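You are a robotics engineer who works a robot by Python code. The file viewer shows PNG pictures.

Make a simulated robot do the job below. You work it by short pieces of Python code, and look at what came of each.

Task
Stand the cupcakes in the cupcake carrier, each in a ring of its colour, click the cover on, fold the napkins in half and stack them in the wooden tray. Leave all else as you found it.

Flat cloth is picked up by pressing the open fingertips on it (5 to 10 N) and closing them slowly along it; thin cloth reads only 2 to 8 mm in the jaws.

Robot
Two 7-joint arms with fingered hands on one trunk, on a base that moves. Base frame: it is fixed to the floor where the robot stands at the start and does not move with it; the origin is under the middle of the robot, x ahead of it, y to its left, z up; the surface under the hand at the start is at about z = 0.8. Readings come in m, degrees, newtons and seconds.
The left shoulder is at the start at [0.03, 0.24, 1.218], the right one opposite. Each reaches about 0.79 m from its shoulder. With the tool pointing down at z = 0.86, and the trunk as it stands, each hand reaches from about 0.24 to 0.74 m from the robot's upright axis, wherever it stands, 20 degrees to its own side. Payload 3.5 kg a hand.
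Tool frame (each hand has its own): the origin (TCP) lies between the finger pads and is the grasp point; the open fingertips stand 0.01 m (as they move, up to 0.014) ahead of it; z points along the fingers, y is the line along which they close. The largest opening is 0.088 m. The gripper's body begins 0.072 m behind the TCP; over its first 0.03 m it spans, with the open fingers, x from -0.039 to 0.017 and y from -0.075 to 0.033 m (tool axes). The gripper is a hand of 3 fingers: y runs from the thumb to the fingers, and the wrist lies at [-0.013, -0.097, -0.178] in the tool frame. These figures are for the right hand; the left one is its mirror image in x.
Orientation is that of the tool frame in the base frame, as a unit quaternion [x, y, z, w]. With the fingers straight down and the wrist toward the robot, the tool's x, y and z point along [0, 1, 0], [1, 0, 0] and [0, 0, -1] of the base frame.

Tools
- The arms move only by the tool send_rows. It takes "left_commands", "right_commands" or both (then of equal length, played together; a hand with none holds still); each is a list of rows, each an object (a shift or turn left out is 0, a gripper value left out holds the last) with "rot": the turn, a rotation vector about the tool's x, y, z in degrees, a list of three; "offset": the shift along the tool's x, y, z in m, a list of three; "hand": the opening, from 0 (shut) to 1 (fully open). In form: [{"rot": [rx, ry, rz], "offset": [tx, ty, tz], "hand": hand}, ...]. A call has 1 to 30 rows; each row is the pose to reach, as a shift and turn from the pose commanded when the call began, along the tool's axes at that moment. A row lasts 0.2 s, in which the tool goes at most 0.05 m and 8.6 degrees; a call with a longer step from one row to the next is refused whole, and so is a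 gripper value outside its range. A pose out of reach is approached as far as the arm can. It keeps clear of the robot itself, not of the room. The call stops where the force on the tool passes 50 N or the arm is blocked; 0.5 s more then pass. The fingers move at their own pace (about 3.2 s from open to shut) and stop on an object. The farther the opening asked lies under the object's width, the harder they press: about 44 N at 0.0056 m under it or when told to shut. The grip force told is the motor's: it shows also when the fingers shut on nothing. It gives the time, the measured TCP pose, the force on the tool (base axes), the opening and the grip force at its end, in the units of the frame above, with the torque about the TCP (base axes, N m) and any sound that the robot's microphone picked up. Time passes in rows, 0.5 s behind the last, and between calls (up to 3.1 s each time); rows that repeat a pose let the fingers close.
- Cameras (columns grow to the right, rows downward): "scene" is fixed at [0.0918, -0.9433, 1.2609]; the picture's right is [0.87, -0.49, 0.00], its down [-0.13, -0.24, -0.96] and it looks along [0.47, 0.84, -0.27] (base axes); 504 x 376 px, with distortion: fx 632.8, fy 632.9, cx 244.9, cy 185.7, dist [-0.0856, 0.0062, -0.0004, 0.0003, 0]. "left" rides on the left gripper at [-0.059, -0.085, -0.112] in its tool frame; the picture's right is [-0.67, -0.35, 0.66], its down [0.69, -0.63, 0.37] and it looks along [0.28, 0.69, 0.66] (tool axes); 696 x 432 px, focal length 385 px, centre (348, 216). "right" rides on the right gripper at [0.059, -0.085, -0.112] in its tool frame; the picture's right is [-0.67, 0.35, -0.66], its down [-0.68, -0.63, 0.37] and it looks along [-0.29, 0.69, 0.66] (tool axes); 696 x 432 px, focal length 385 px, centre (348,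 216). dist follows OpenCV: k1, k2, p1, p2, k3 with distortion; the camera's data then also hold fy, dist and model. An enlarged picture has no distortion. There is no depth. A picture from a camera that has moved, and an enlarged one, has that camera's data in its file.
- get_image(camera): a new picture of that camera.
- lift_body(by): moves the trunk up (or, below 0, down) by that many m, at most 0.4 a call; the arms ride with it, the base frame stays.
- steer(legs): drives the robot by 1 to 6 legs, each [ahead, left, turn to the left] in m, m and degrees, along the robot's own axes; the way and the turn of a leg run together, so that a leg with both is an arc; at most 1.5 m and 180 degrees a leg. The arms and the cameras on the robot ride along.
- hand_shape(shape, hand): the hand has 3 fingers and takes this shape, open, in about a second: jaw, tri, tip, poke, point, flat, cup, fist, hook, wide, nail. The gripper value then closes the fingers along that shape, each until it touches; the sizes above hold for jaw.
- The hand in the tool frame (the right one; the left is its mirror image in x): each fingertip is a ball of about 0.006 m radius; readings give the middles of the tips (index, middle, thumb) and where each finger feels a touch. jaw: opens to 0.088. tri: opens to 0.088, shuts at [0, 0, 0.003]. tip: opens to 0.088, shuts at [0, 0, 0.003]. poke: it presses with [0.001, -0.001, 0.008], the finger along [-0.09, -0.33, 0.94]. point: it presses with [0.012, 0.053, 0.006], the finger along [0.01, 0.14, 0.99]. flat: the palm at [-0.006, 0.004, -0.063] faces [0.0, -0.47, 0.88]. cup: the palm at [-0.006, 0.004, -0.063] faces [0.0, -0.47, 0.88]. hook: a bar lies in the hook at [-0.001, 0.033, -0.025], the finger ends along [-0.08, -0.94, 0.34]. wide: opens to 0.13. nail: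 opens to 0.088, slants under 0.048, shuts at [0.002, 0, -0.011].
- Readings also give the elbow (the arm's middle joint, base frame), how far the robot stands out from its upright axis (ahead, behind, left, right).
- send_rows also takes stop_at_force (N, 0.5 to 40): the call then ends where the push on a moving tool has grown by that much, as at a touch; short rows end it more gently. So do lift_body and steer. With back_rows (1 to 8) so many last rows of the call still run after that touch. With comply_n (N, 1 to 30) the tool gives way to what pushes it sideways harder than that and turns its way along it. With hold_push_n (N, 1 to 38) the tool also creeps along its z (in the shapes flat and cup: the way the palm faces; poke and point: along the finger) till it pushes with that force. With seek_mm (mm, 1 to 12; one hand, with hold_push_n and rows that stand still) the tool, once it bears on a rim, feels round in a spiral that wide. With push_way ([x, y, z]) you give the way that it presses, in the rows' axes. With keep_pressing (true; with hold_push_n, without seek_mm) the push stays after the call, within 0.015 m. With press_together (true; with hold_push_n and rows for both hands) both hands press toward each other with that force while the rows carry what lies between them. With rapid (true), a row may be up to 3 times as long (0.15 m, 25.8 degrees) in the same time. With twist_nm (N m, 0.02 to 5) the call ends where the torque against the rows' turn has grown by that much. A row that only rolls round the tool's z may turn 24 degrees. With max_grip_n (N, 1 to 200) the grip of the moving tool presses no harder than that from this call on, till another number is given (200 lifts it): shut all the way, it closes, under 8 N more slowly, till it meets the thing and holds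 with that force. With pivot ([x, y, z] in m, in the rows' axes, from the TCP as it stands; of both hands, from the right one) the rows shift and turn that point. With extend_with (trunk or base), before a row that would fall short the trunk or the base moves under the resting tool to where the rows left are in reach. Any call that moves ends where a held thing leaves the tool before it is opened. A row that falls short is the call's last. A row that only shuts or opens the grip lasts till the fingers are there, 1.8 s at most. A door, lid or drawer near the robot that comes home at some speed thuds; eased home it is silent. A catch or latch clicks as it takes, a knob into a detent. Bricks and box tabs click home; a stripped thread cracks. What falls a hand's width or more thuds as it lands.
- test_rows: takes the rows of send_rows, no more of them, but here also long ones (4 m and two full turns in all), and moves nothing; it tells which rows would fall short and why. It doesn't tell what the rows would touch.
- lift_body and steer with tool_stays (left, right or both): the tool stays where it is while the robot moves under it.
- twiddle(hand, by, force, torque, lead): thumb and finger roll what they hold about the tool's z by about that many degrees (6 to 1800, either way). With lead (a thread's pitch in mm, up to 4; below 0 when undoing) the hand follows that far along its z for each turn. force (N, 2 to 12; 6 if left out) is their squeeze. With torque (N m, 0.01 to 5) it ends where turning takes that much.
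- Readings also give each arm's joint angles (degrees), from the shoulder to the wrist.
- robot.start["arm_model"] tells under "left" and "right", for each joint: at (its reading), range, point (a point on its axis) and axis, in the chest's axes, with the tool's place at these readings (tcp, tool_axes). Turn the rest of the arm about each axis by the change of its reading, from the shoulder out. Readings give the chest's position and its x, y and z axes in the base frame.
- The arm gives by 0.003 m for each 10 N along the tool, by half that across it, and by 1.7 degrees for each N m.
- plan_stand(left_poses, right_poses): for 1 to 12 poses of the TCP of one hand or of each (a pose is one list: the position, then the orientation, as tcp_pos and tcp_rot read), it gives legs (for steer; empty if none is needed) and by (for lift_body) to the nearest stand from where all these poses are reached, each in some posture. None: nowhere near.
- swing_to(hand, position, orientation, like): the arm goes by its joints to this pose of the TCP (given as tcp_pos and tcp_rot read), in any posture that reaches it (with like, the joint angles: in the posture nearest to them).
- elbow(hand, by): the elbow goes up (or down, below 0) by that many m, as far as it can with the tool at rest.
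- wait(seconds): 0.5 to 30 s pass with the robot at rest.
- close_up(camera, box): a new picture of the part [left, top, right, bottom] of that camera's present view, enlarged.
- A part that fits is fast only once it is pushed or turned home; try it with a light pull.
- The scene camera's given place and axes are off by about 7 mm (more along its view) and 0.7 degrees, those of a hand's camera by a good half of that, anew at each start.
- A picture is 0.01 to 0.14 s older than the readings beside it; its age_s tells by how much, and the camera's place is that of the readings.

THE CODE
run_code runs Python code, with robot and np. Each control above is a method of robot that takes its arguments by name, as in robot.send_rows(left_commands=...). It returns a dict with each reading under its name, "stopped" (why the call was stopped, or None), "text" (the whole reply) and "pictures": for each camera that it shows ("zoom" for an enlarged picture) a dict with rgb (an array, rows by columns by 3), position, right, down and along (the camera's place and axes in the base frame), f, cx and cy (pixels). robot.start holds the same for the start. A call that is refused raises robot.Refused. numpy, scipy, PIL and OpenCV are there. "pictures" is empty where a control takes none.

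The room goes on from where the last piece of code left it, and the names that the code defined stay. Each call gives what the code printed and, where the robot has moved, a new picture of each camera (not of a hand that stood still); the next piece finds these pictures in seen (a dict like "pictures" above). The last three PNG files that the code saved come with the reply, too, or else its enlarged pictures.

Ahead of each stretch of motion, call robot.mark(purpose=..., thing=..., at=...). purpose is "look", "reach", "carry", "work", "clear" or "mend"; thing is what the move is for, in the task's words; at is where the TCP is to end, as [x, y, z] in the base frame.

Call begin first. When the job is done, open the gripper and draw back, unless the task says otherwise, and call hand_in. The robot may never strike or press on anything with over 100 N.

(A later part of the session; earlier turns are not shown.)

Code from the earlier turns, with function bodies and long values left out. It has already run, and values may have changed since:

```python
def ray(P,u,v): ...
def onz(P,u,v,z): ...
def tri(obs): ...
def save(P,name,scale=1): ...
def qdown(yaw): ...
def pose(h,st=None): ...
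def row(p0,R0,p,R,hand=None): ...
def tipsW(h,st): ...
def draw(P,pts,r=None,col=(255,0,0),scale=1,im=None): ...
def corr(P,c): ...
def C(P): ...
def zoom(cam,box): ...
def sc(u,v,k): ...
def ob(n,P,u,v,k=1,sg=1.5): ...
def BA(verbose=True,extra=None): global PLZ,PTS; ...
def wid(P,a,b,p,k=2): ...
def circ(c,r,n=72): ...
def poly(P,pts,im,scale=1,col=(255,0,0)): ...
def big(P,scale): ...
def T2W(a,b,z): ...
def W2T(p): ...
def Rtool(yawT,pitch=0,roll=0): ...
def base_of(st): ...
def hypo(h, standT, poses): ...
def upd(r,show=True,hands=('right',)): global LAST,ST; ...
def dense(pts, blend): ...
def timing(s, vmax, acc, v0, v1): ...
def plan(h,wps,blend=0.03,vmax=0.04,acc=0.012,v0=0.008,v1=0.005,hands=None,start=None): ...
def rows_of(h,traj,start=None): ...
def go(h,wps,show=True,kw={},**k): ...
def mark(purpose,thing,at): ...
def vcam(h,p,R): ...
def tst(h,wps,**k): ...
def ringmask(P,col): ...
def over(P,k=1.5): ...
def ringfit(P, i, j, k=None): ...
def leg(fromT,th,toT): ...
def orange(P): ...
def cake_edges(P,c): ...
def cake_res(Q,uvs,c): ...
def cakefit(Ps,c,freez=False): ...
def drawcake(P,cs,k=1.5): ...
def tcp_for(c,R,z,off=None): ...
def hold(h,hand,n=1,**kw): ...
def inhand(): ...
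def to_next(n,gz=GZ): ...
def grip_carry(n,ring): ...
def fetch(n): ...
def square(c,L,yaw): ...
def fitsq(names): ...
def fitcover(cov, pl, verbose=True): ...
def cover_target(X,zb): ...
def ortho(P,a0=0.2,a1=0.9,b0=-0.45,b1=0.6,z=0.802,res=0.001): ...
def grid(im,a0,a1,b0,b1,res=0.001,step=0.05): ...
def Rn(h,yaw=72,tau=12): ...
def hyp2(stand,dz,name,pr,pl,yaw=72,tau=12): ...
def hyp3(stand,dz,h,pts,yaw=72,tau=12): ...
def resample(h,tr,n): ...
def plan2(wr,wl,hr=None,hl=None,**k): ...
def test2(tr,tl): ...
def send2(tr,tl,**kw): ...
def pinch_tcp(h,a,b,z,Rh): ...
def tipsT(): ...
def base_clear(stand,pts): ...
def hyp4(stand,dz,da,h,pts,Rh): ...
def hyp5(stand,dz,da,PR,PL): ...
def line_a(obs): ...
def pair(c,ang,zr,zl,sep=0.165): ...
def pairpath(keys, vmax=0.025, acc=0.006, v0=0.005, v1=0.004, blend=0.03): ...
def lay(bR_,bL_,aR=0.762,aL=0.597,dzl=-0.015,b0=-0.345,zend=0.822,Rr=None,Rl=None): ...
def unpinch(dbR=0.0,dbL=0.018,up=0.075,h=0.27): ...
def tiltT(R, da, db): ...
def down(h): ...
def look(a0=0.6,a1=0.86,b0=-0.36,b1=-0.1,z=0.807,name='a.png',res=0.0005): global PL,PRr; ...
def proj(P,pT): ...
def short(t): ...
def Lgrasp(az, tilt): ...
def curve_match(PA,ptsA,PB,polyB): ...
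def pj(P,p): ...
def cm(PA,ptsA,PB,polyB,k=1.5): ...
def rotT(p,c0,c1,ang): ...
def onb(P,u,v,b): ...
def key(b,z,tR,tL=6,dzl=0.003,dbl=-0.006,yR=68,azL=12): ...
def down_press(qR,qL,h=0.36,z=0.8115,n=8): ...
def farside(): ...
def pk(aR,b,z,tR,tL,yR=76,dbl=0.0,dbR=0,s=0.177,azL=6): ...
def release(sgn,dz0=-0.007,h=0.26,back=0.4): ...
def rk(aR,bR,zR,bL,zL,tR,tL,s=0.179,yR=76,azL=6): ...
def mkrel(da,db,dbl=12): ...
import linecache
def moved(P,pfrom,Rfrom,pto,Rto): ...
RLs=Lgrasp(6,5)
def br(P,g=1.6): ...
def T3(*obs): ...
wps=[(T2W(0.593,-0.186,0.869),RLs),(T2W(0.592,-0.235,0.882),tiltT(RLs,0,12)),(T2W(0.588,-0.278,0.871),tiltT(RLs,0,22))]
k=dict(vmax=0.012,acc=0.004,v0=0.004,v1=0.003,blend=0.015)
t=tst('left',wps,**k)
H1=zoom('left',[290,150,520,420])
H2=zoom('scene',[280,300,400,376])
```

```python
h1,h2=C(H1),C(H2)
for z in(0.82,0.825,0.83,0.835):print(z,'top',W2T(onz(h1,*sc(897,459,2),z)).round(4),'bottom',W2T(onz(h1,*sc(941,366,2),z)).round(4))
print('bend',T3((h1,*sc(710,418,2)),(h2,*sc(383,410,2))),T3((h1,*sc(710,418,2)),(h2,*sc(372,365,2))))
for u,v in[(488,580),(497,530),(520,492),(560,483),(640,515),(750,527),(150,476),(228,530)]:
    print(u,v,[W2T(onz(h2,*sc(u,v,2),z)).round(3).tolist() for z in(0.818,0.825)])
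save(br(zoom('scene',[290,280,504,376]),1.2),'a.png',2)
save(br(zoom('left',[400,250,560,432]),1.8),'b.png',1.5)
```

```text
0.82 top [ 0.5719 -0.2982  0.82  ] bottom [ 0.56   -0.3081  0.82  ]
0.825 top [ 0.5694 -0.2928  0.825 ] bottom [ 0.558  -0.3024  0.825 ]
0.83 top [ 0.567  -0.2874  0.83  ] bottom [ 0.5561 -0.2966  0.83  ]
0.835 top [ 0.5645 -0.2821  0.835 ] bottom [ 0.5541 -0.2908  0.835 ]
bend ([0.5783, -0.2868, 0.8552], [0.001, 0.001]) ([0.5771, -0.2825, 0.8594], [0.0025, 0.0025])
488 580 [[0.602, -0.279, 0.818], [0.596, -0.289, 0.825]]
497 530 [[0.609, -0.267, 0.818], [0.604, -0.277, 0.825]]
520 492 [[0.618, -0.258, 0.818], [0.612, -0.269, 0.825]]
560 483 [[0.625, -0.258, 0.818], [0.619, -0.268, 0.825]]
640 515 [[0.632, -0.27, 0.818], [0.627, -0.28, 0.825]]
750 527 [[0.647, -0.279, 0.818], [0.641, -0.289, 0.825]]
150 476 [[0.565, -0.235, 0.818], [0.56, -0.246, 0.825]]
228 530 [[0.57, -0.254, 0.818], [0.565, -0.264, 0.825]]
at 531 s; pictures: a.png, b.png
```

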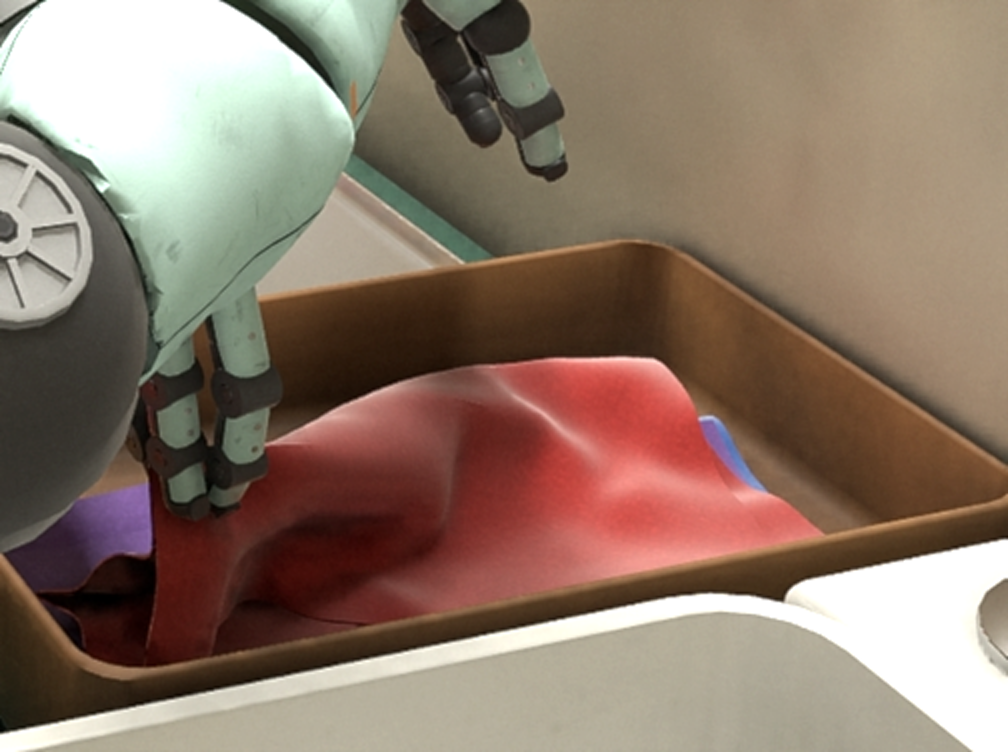

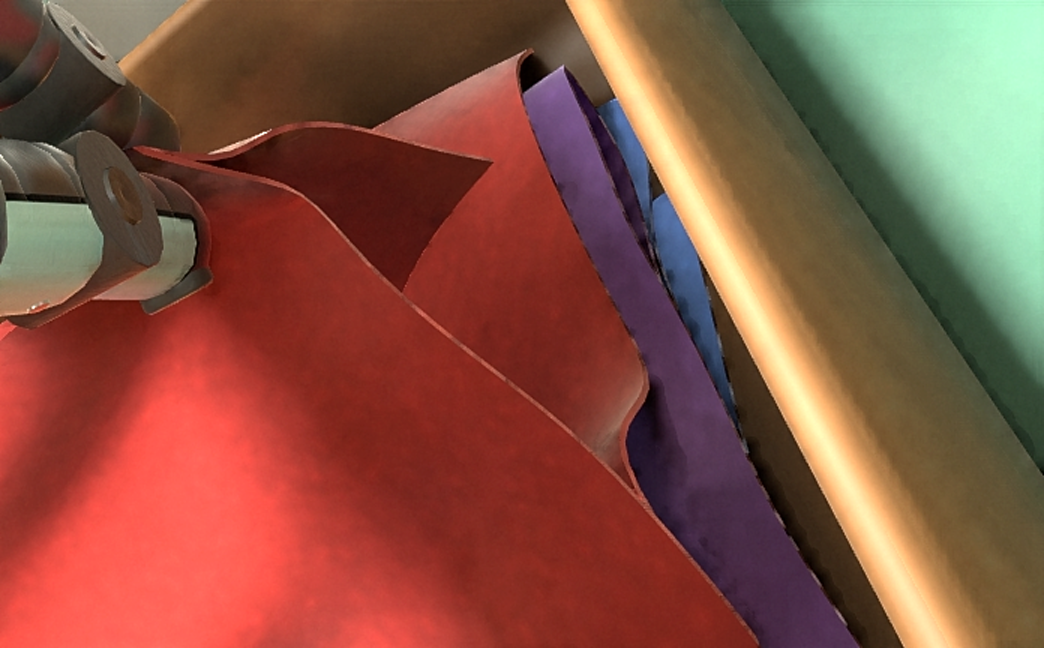

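```python
wps=[(T2W(0.584,-0.263,0.860),tiltT(RLs,0,12)),(T2W(0.581,-0.255,0.844),tiltT(RLs,0,6)),(T2W(0.580,-0.258,0.829),tiltT(RLs,0,6))]
k=dict(vmax=0.008,acc=0.003,v0=0.003,v1=0.003,blend=0.008)
t=tst('left',wps,**k);print(t);assert 'every row' in t[1]
go('left',wps,**k);tipsT()
H1=zoom('left',[290,130,520,432]);save(br(H1,1.6),'a.png',2)
H2=zoom('scene',[280,280,490,376]);save(br(H2,1.3),'b.png',2)
look(0.52,0.86,-0.36,-0.1,z=0.822,res=0.0006,name='c.png')
```

```text
(15, 'every row is in reach')
t=537.4 left T[ 0.5794 -0.258   0.8286] F[1.1, 0.1, 1.7] gap 0.0 grip 10.2 elbow [0.326 0.019 0.968] 
    ["left joints allow a turn about the tool's z of: [20.0, -120.0]", 'stops so far: 2']
right [[0.7387, -0.1747, 0.9126], [0.7524, -0.1775, 0.919], [0.7324, -0.218, 0.9223]]
left [[0.5777, -0.2594, 0.8258], [0.5883, -0.2568, 0.8247], [0.5795, -0.2488, 0.824]]
at 537 s; pictures: scene, left, a.png, b.png, c.png
```

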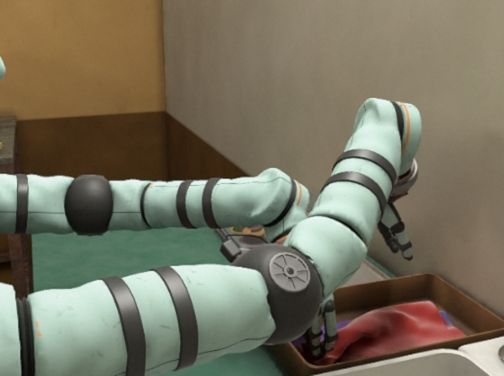

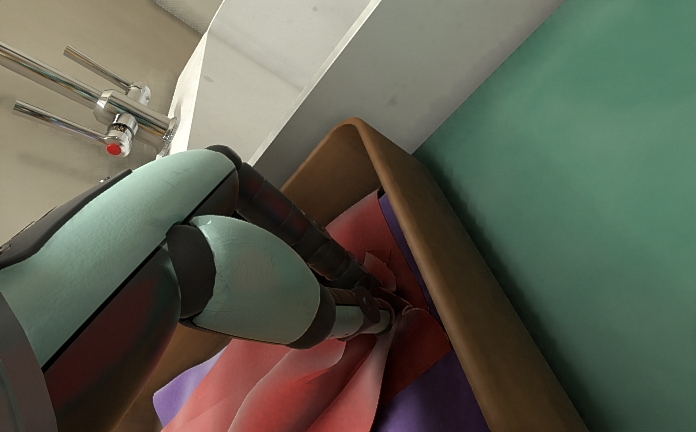

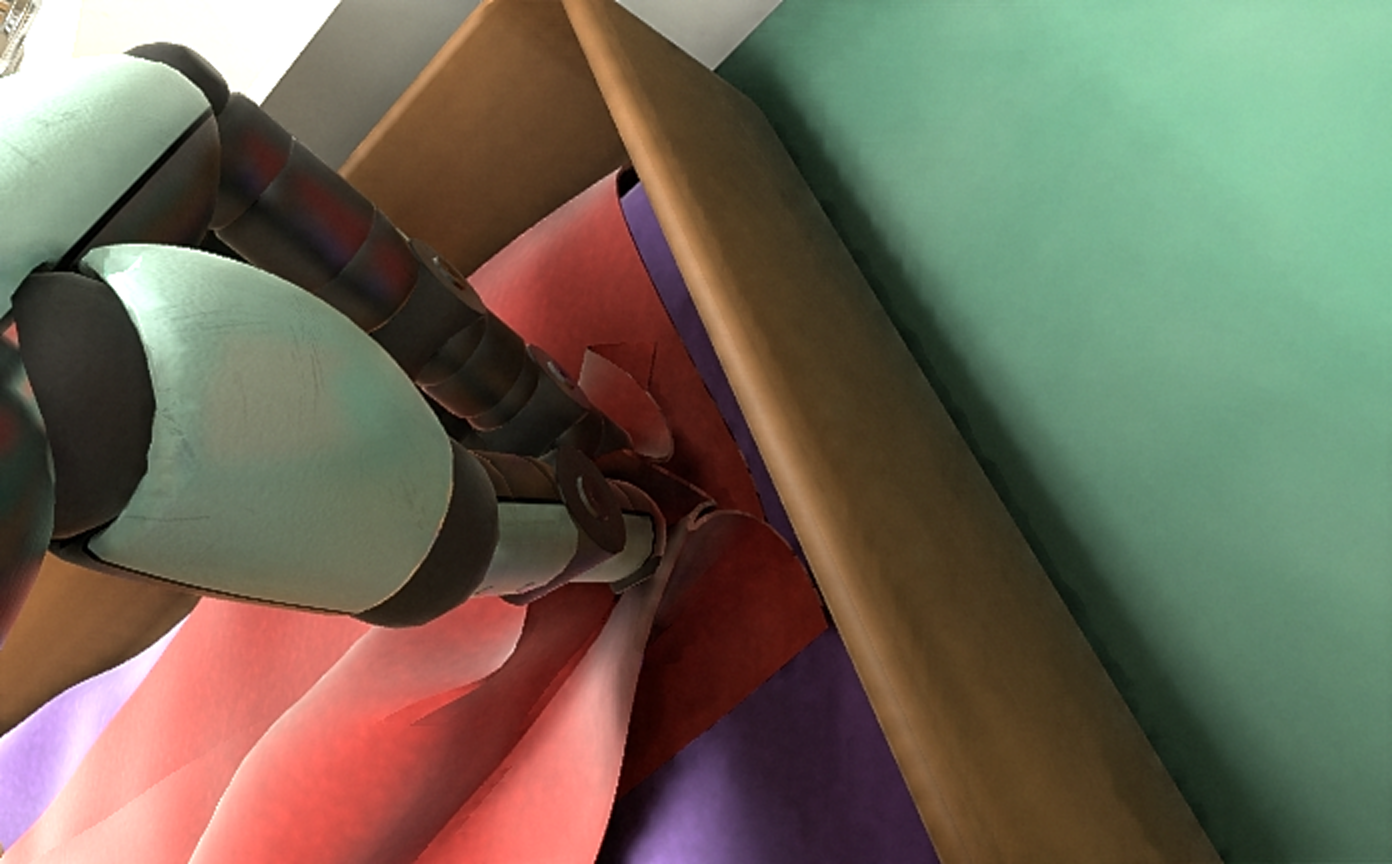

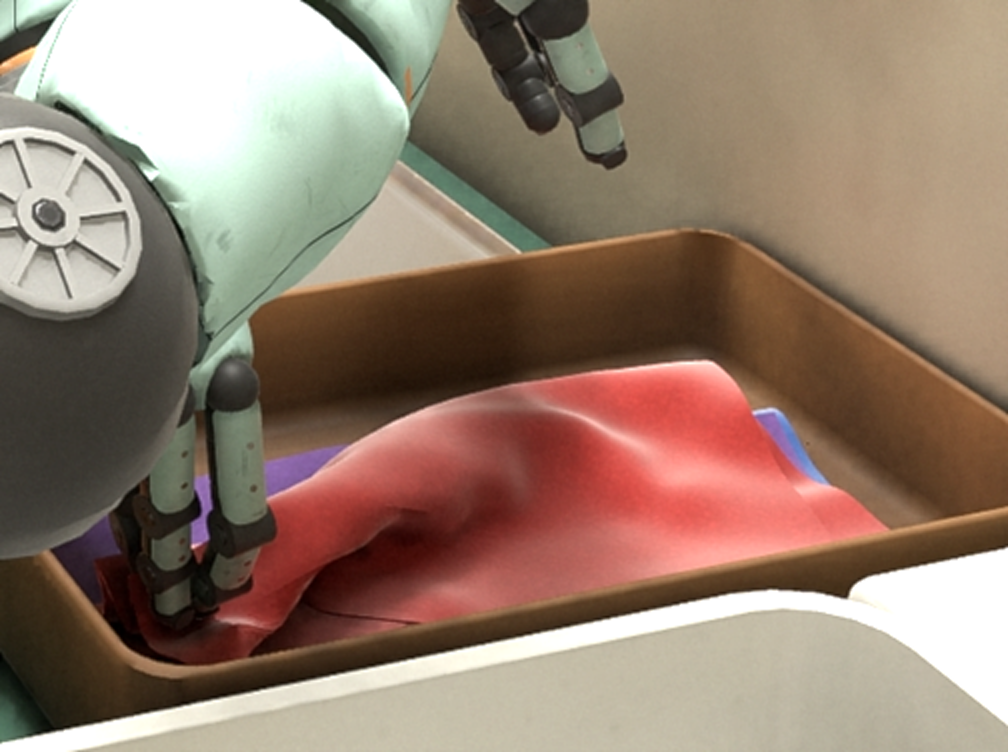

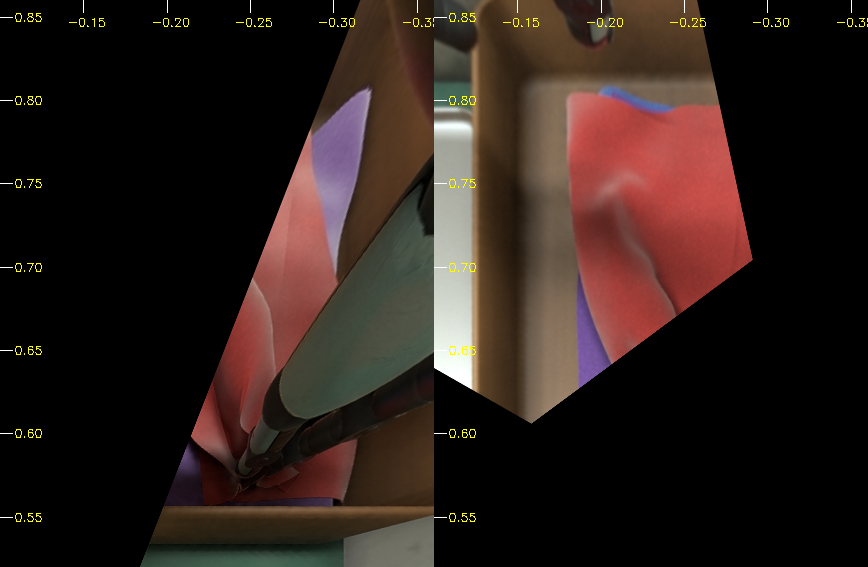

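```python
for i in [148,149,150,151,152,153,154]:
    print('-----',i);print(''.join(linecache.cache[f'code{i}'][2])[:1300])
J1=zoom('left',[340,225,460,345]);save(br(J1,2.4),'a.png',1.6)
J2=zoom('scene',[295,330,365,376]);save(br(J2,1.8),'b.png',2)
```

```text
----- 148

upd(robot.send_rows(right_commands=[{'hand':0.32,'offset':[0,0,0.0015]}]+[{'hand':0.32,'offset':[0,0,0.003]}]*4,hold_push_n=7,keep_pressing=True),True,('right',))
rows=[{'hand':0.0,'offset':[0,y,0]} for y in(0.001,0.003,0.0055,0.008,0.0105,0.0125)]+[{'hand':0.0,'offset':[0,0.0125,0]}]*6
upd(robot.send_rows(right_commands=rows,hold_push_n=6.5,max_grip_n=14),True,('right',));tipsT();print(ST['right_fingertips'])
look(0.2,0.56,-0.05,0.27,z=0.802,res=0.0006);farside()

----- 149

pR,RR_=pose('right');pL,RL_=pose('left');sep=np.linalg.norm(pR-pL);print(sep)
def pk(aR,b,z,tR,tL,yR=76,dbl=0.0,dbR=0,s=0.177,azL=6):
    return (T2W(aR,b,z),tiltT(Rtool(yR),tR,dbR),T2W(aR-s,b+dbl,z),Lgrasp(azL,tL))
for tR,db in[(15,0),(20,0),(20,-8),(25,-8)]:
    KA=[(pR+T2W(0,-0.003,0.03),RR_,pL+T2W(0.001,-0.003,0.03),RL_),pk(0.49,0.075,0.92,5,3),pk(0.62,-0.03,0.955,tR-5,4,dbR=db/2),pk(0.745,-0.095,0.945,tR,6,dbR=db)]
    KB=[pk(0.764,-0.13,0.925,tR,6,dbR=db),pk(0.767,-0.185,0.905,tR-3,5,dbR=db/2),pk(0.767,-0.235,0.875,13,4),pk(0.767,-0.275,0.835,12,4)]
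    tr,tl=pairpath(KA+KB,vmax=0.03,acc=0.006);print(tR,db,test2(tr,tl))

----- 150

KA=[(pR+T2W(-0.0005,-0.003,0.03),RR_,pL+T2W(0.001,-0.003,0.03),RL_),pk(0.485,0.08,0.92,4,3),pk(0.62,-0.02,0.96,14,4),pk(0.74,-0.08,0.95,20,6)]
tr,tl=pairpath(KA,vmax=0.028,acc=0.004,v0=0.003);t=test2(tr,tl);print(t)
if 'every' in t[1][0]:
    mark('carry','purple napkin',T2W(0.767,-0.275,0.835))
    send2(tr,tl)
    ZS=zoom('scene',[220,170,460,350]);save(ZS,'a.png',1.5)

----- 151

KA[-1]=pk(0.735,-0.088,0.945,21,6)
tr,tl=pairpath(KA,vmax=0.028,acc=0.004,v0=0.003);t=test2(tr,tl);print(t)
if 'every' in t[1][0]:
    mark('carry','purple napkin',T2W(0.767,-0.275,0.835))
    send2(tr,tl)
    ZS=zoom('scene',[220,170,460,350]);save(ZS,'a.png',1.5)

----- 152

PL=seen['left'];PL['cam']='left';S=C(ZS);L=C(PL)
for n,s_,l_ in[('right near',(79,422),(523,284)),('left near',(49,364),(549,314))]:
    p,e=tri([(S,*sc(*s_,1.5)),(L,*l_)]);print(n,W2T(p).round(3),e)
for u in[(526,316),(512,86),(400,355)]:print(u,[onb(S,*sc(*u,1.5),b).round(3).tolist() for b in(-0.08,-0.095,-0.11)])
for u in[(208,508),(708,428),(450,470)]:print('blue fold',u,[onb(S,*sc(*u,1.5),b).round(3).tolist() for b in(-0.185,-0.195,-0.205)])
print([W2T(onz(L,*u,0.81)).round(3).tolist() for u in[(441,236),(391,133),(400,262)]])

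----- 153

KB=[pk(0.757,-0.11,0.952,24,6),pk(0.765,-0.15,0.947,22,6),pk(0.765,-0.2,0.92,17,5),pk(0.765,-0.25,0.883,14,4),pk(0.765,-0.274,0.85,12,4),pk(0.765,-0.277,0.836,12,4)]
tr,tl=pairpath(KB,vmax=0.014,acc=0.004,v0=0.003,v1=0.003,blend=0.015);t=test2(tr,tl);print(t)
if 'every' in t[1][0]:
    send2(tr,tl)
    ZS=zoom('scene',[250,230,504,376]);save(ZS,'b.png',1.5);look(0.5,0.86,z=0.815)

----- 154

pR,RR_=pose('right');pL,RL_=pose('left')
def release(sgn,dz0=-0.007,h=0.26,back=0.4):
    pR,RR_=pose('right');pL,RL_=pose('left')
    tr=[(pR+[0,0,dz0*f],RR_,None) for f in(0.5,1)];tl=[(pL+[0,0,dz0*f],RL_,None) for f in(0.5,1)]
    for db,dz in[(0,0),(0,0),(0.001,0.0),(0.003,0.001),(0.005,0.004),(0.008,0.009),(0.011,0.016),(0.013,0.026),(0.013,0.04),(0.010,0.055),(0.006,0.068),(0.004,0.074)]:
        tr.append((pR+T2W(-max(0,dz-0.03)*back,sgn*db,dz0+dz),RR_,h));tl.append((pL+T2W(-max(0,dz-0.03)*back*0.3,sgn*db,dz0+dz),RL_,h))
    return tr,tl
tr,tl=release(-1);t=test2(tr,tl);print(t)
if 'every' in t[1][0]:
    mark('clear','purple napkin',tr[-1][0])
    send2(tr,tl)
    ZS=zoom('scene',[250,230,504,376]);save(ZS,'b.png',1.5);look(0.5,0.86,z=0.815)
at 537 s; pictures: a.png, b.png
```

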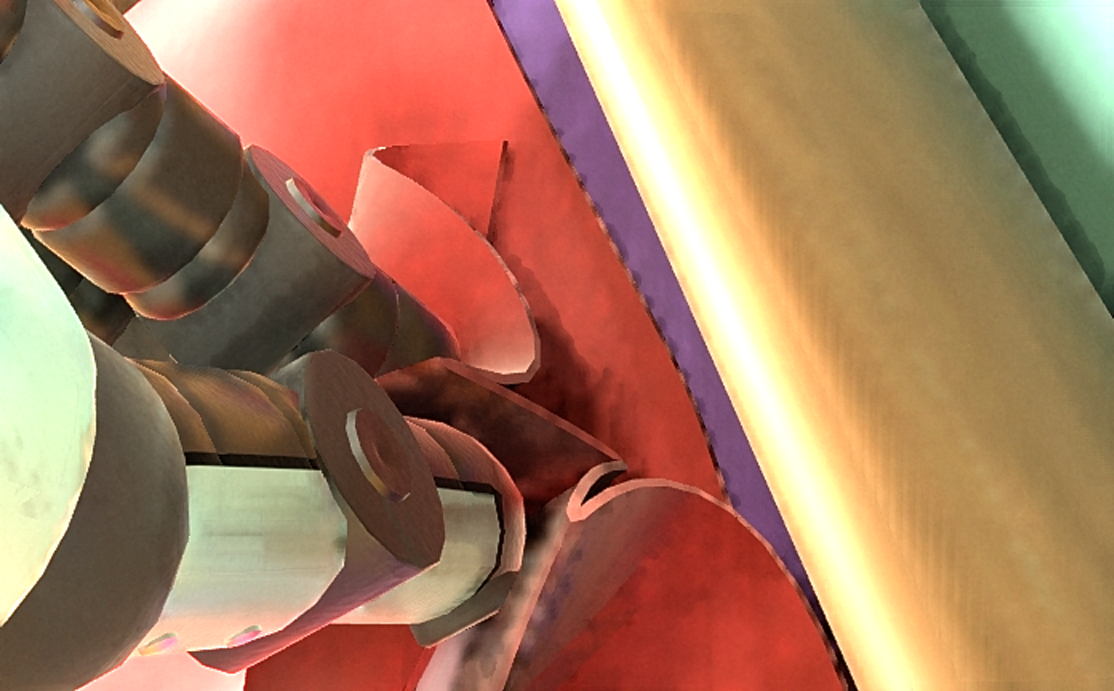

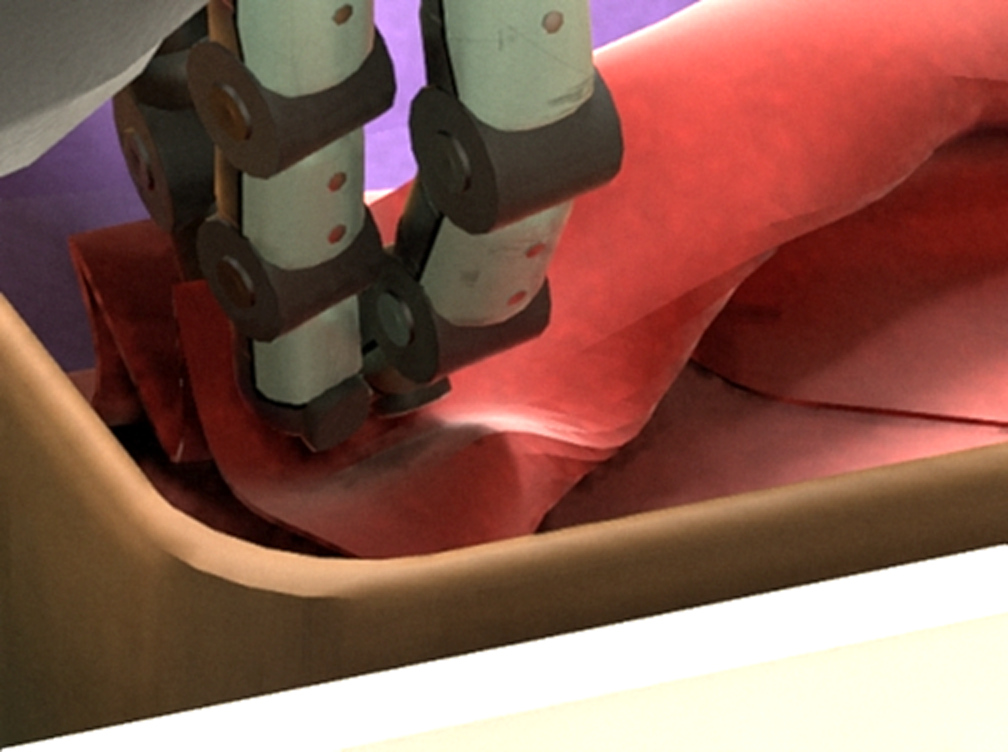

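```python
wps=[(T2W(0.585,-0.225,0.836),RLs),(T2W(0.590,-0.180,0.852),RLs)]
k=dict(vmax=0.010,acc=0.003,v0=0.003,v1=0.003,blend=0.015)
t=tst('left',wps,**k);print(t);assert 'every row' in t[1]
mark('mend','red napkin',T2W(0.584,-0.238,0.827))
go('left',wps,**k);tipsT()
H1=zoom('left',[290,100,520,400]);save(br(H1,1.5),'a.png',2)
H2=zoom('scene',[280,280,490,376]);save(br(H2,1.3),'b.png',2)
look(0.52,0.86,-0.36,-0.1,z=0.82,res=0.0006,name='c.png')
```

```text
(11, 'every row is in reach')
t=539.9 left T[ 0.59   -0.1797  0.8523] F[-0.4, -1.0, 0.4] gap 0.0 grip 10.1 elbow [0.323 0.055 0.994] 
    ["left joints allow a turn about the tool's z of: [20.0, -150.0]", 'stops so far: 2']
right [[0.7386, -0.1744, 0.9126], [0.7524, -0.1772, 0.919], [0.7324, -0.2177, 0.9224]]
left [[0.5882, -0.1807, 0.8493], [0.5989, -0.178, 0.8486], [0.5901, -0.17, 0.8488]]
at 540 s; pictures: scene, left, a.png, b.png, c.png
```

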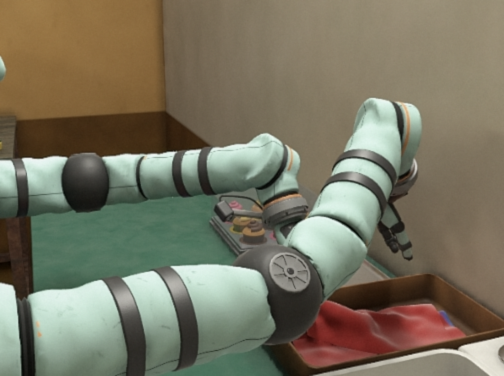

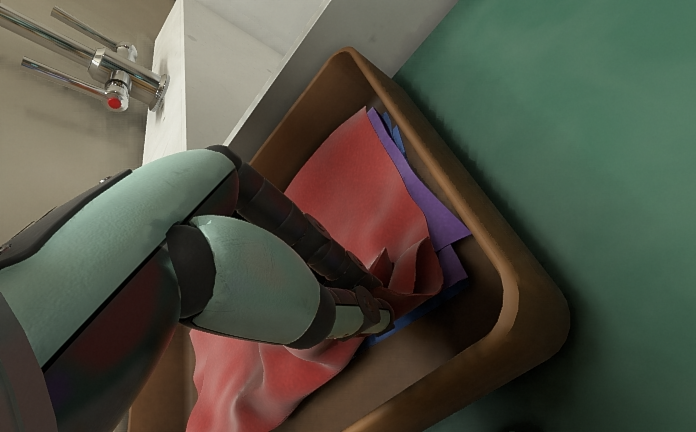

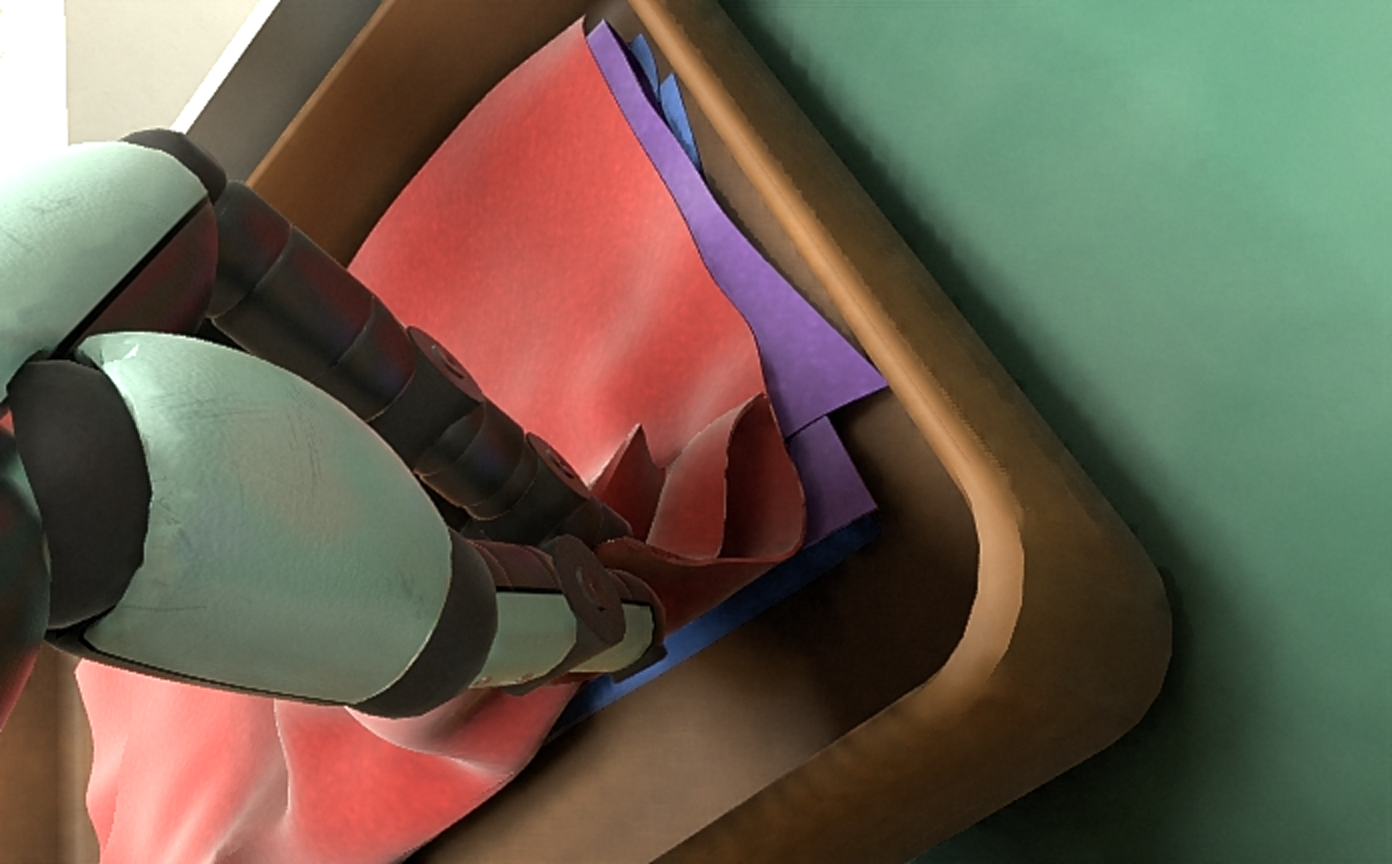

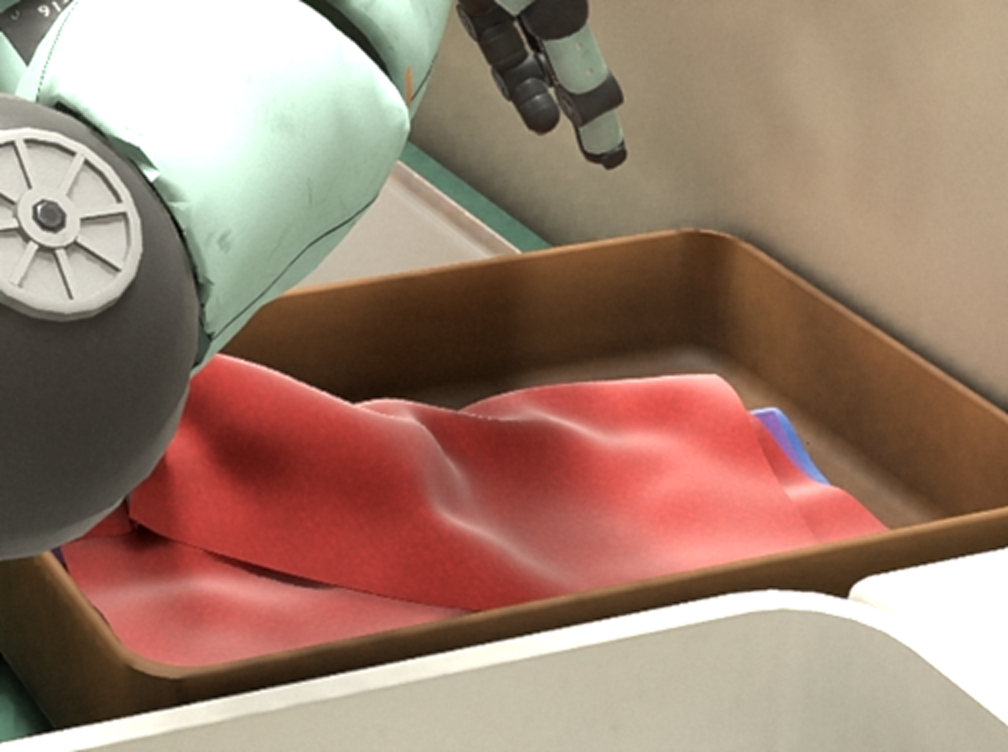

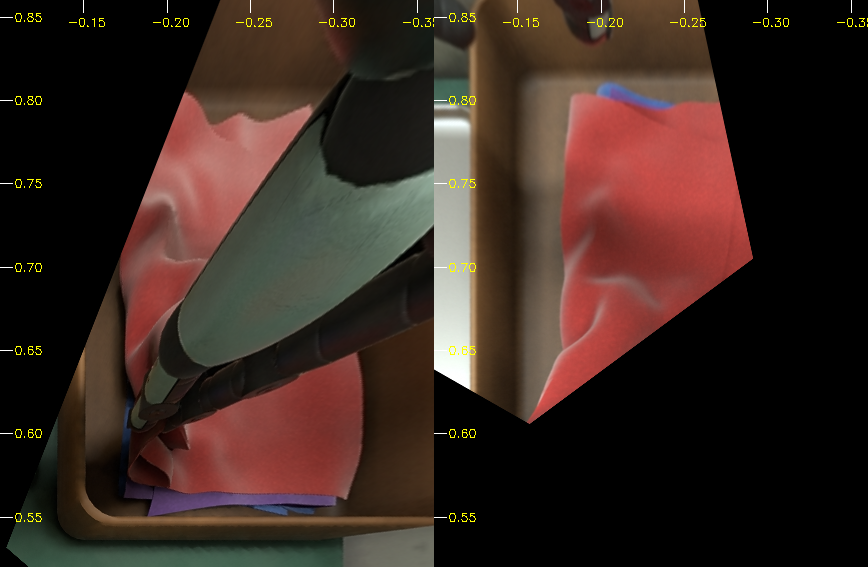

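```python
J1=zoom('left',[350,205,470,335]);save(br(J1,2.0),'a.png',1.6)
J2=zoom('scene',[285,300,375,376]);save(br(J2,1.6),'b.png',2)
J3=zoom('scene',[405,290,485,350]);save(br(J3,1.2),'c.png',2)
```

```text
at 540 s; pictures: a.png, b.png, c.png
```

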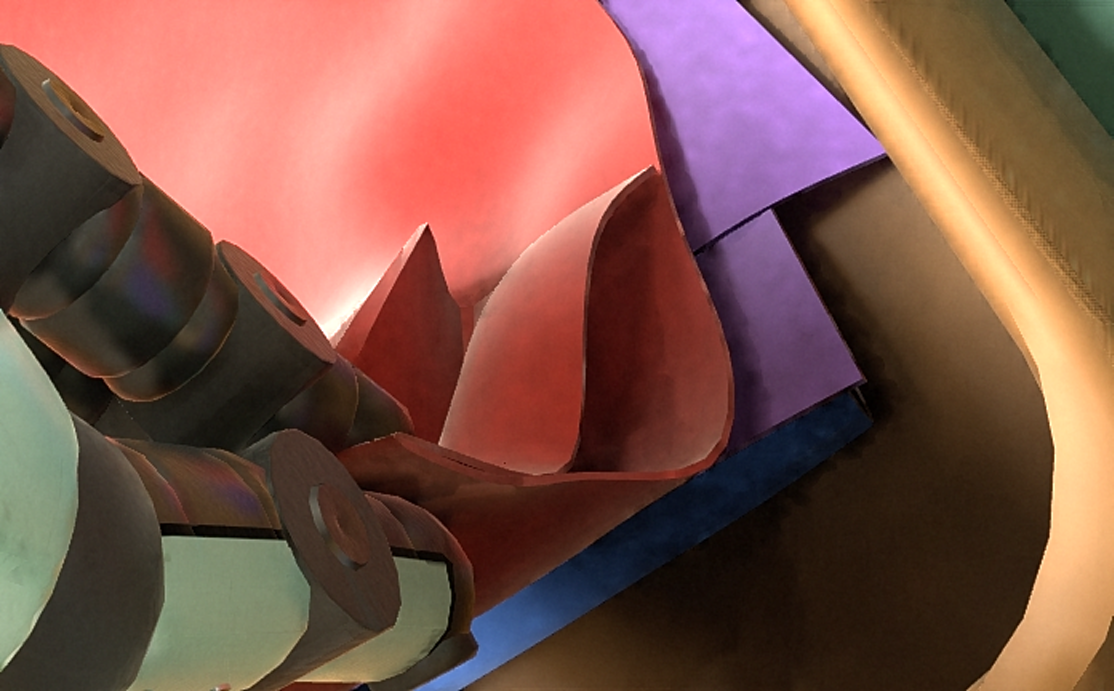

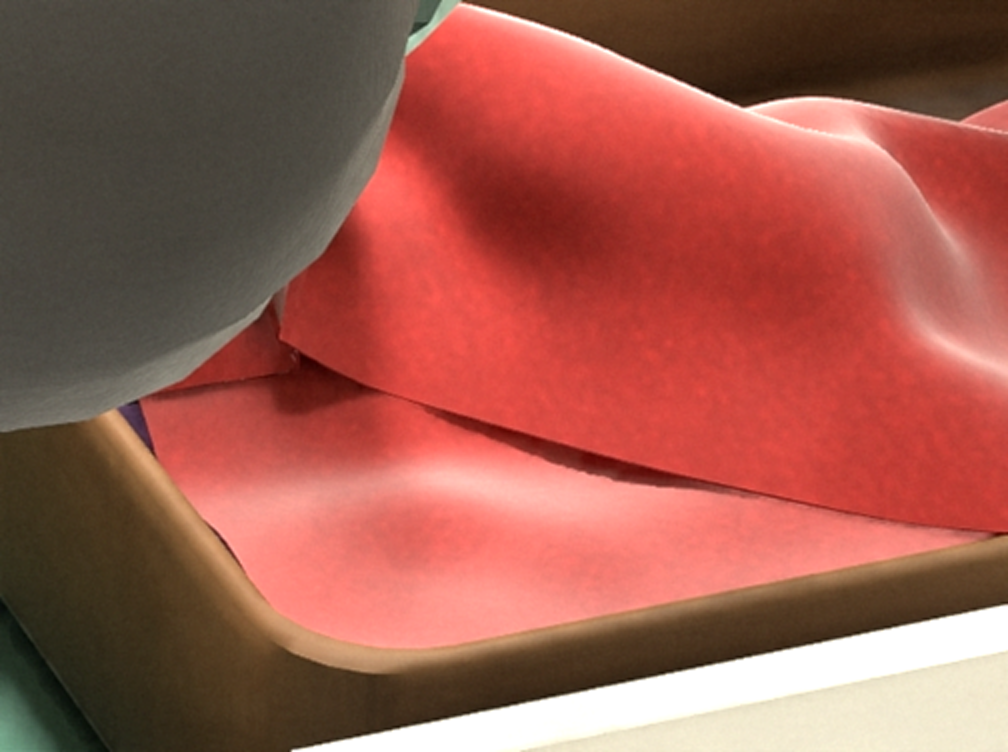

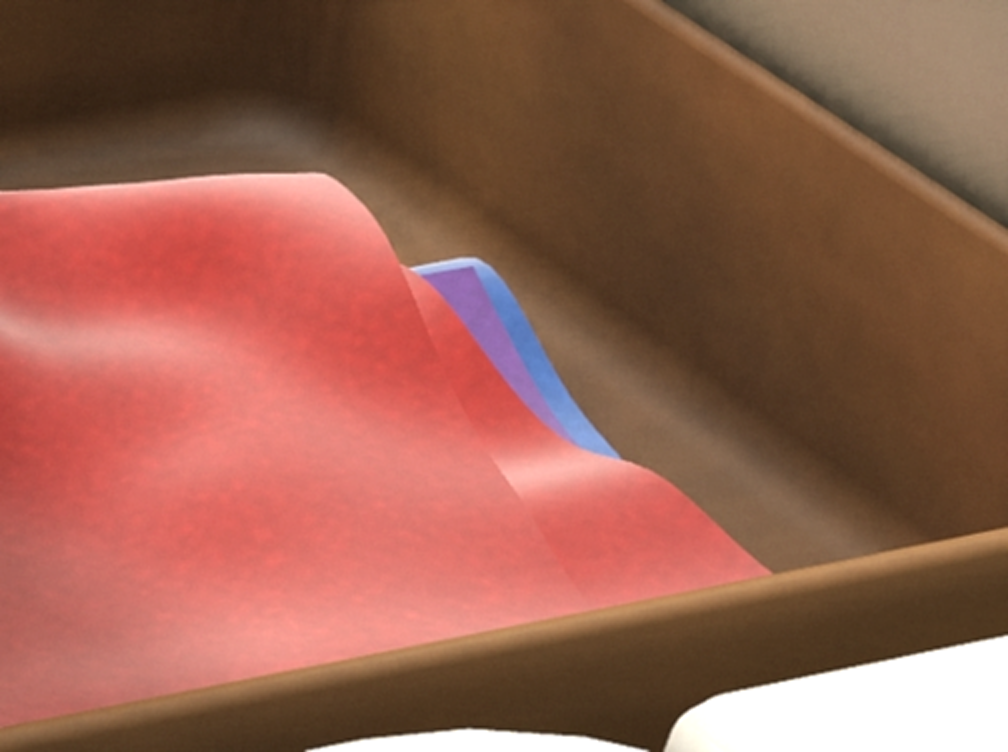

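```python
wps=[(T2W(0.590,-0.186,0.832),RLs),(T2W(0.590,-0.205,0.8265),tiltT(RLs,0,5)),(T2W(0.589,-0.240,0.8265),tiltT(RLs,0,10))]
k=dict(vmax=0.007,acc=0.003,v0=0.003,v1=0.003,blend=0.008)
t=tst('left',wps,**k);print(t);assert 'every row' in t[1]
go('left',wps,**k);tipsT()
H1=zoom('left',[290,130,520,420]);save(br(H1,1.6),'a.png',2)
H2=zoom('scene',[280,280,490,376]);save(br(H2,1.3),'b.png',2)
look(0.52,0.86,-0.36,-0.1,z=0.82,res=0.0006,name='c.png')
```

```text
(13, 'every row is in reach')
t=542.9 left T[ 0.5896 -0.2404  0.8266] F[-0.8, 0.5, 0.9] gap 0.0 grip 10.2 elbow [0.325 0.028 0.961] 
    ["left joints allow a turn about the tool's z of: [20.0, -140.0]", 'stops so far: 2']
right [[0.7386, -0.1746, 0.9125], [0.7524, -0.1774, 0.9189], [0.7324, -0.2179, 0.9223]]
left [[0.5879, -0.242, 0.8238], [0.5986, -0.2395, 0.8227], [0.5898, -0.2315, 0.8215]]
at 543 s; pictures: scene, left, a.png, b.png, c.png
```

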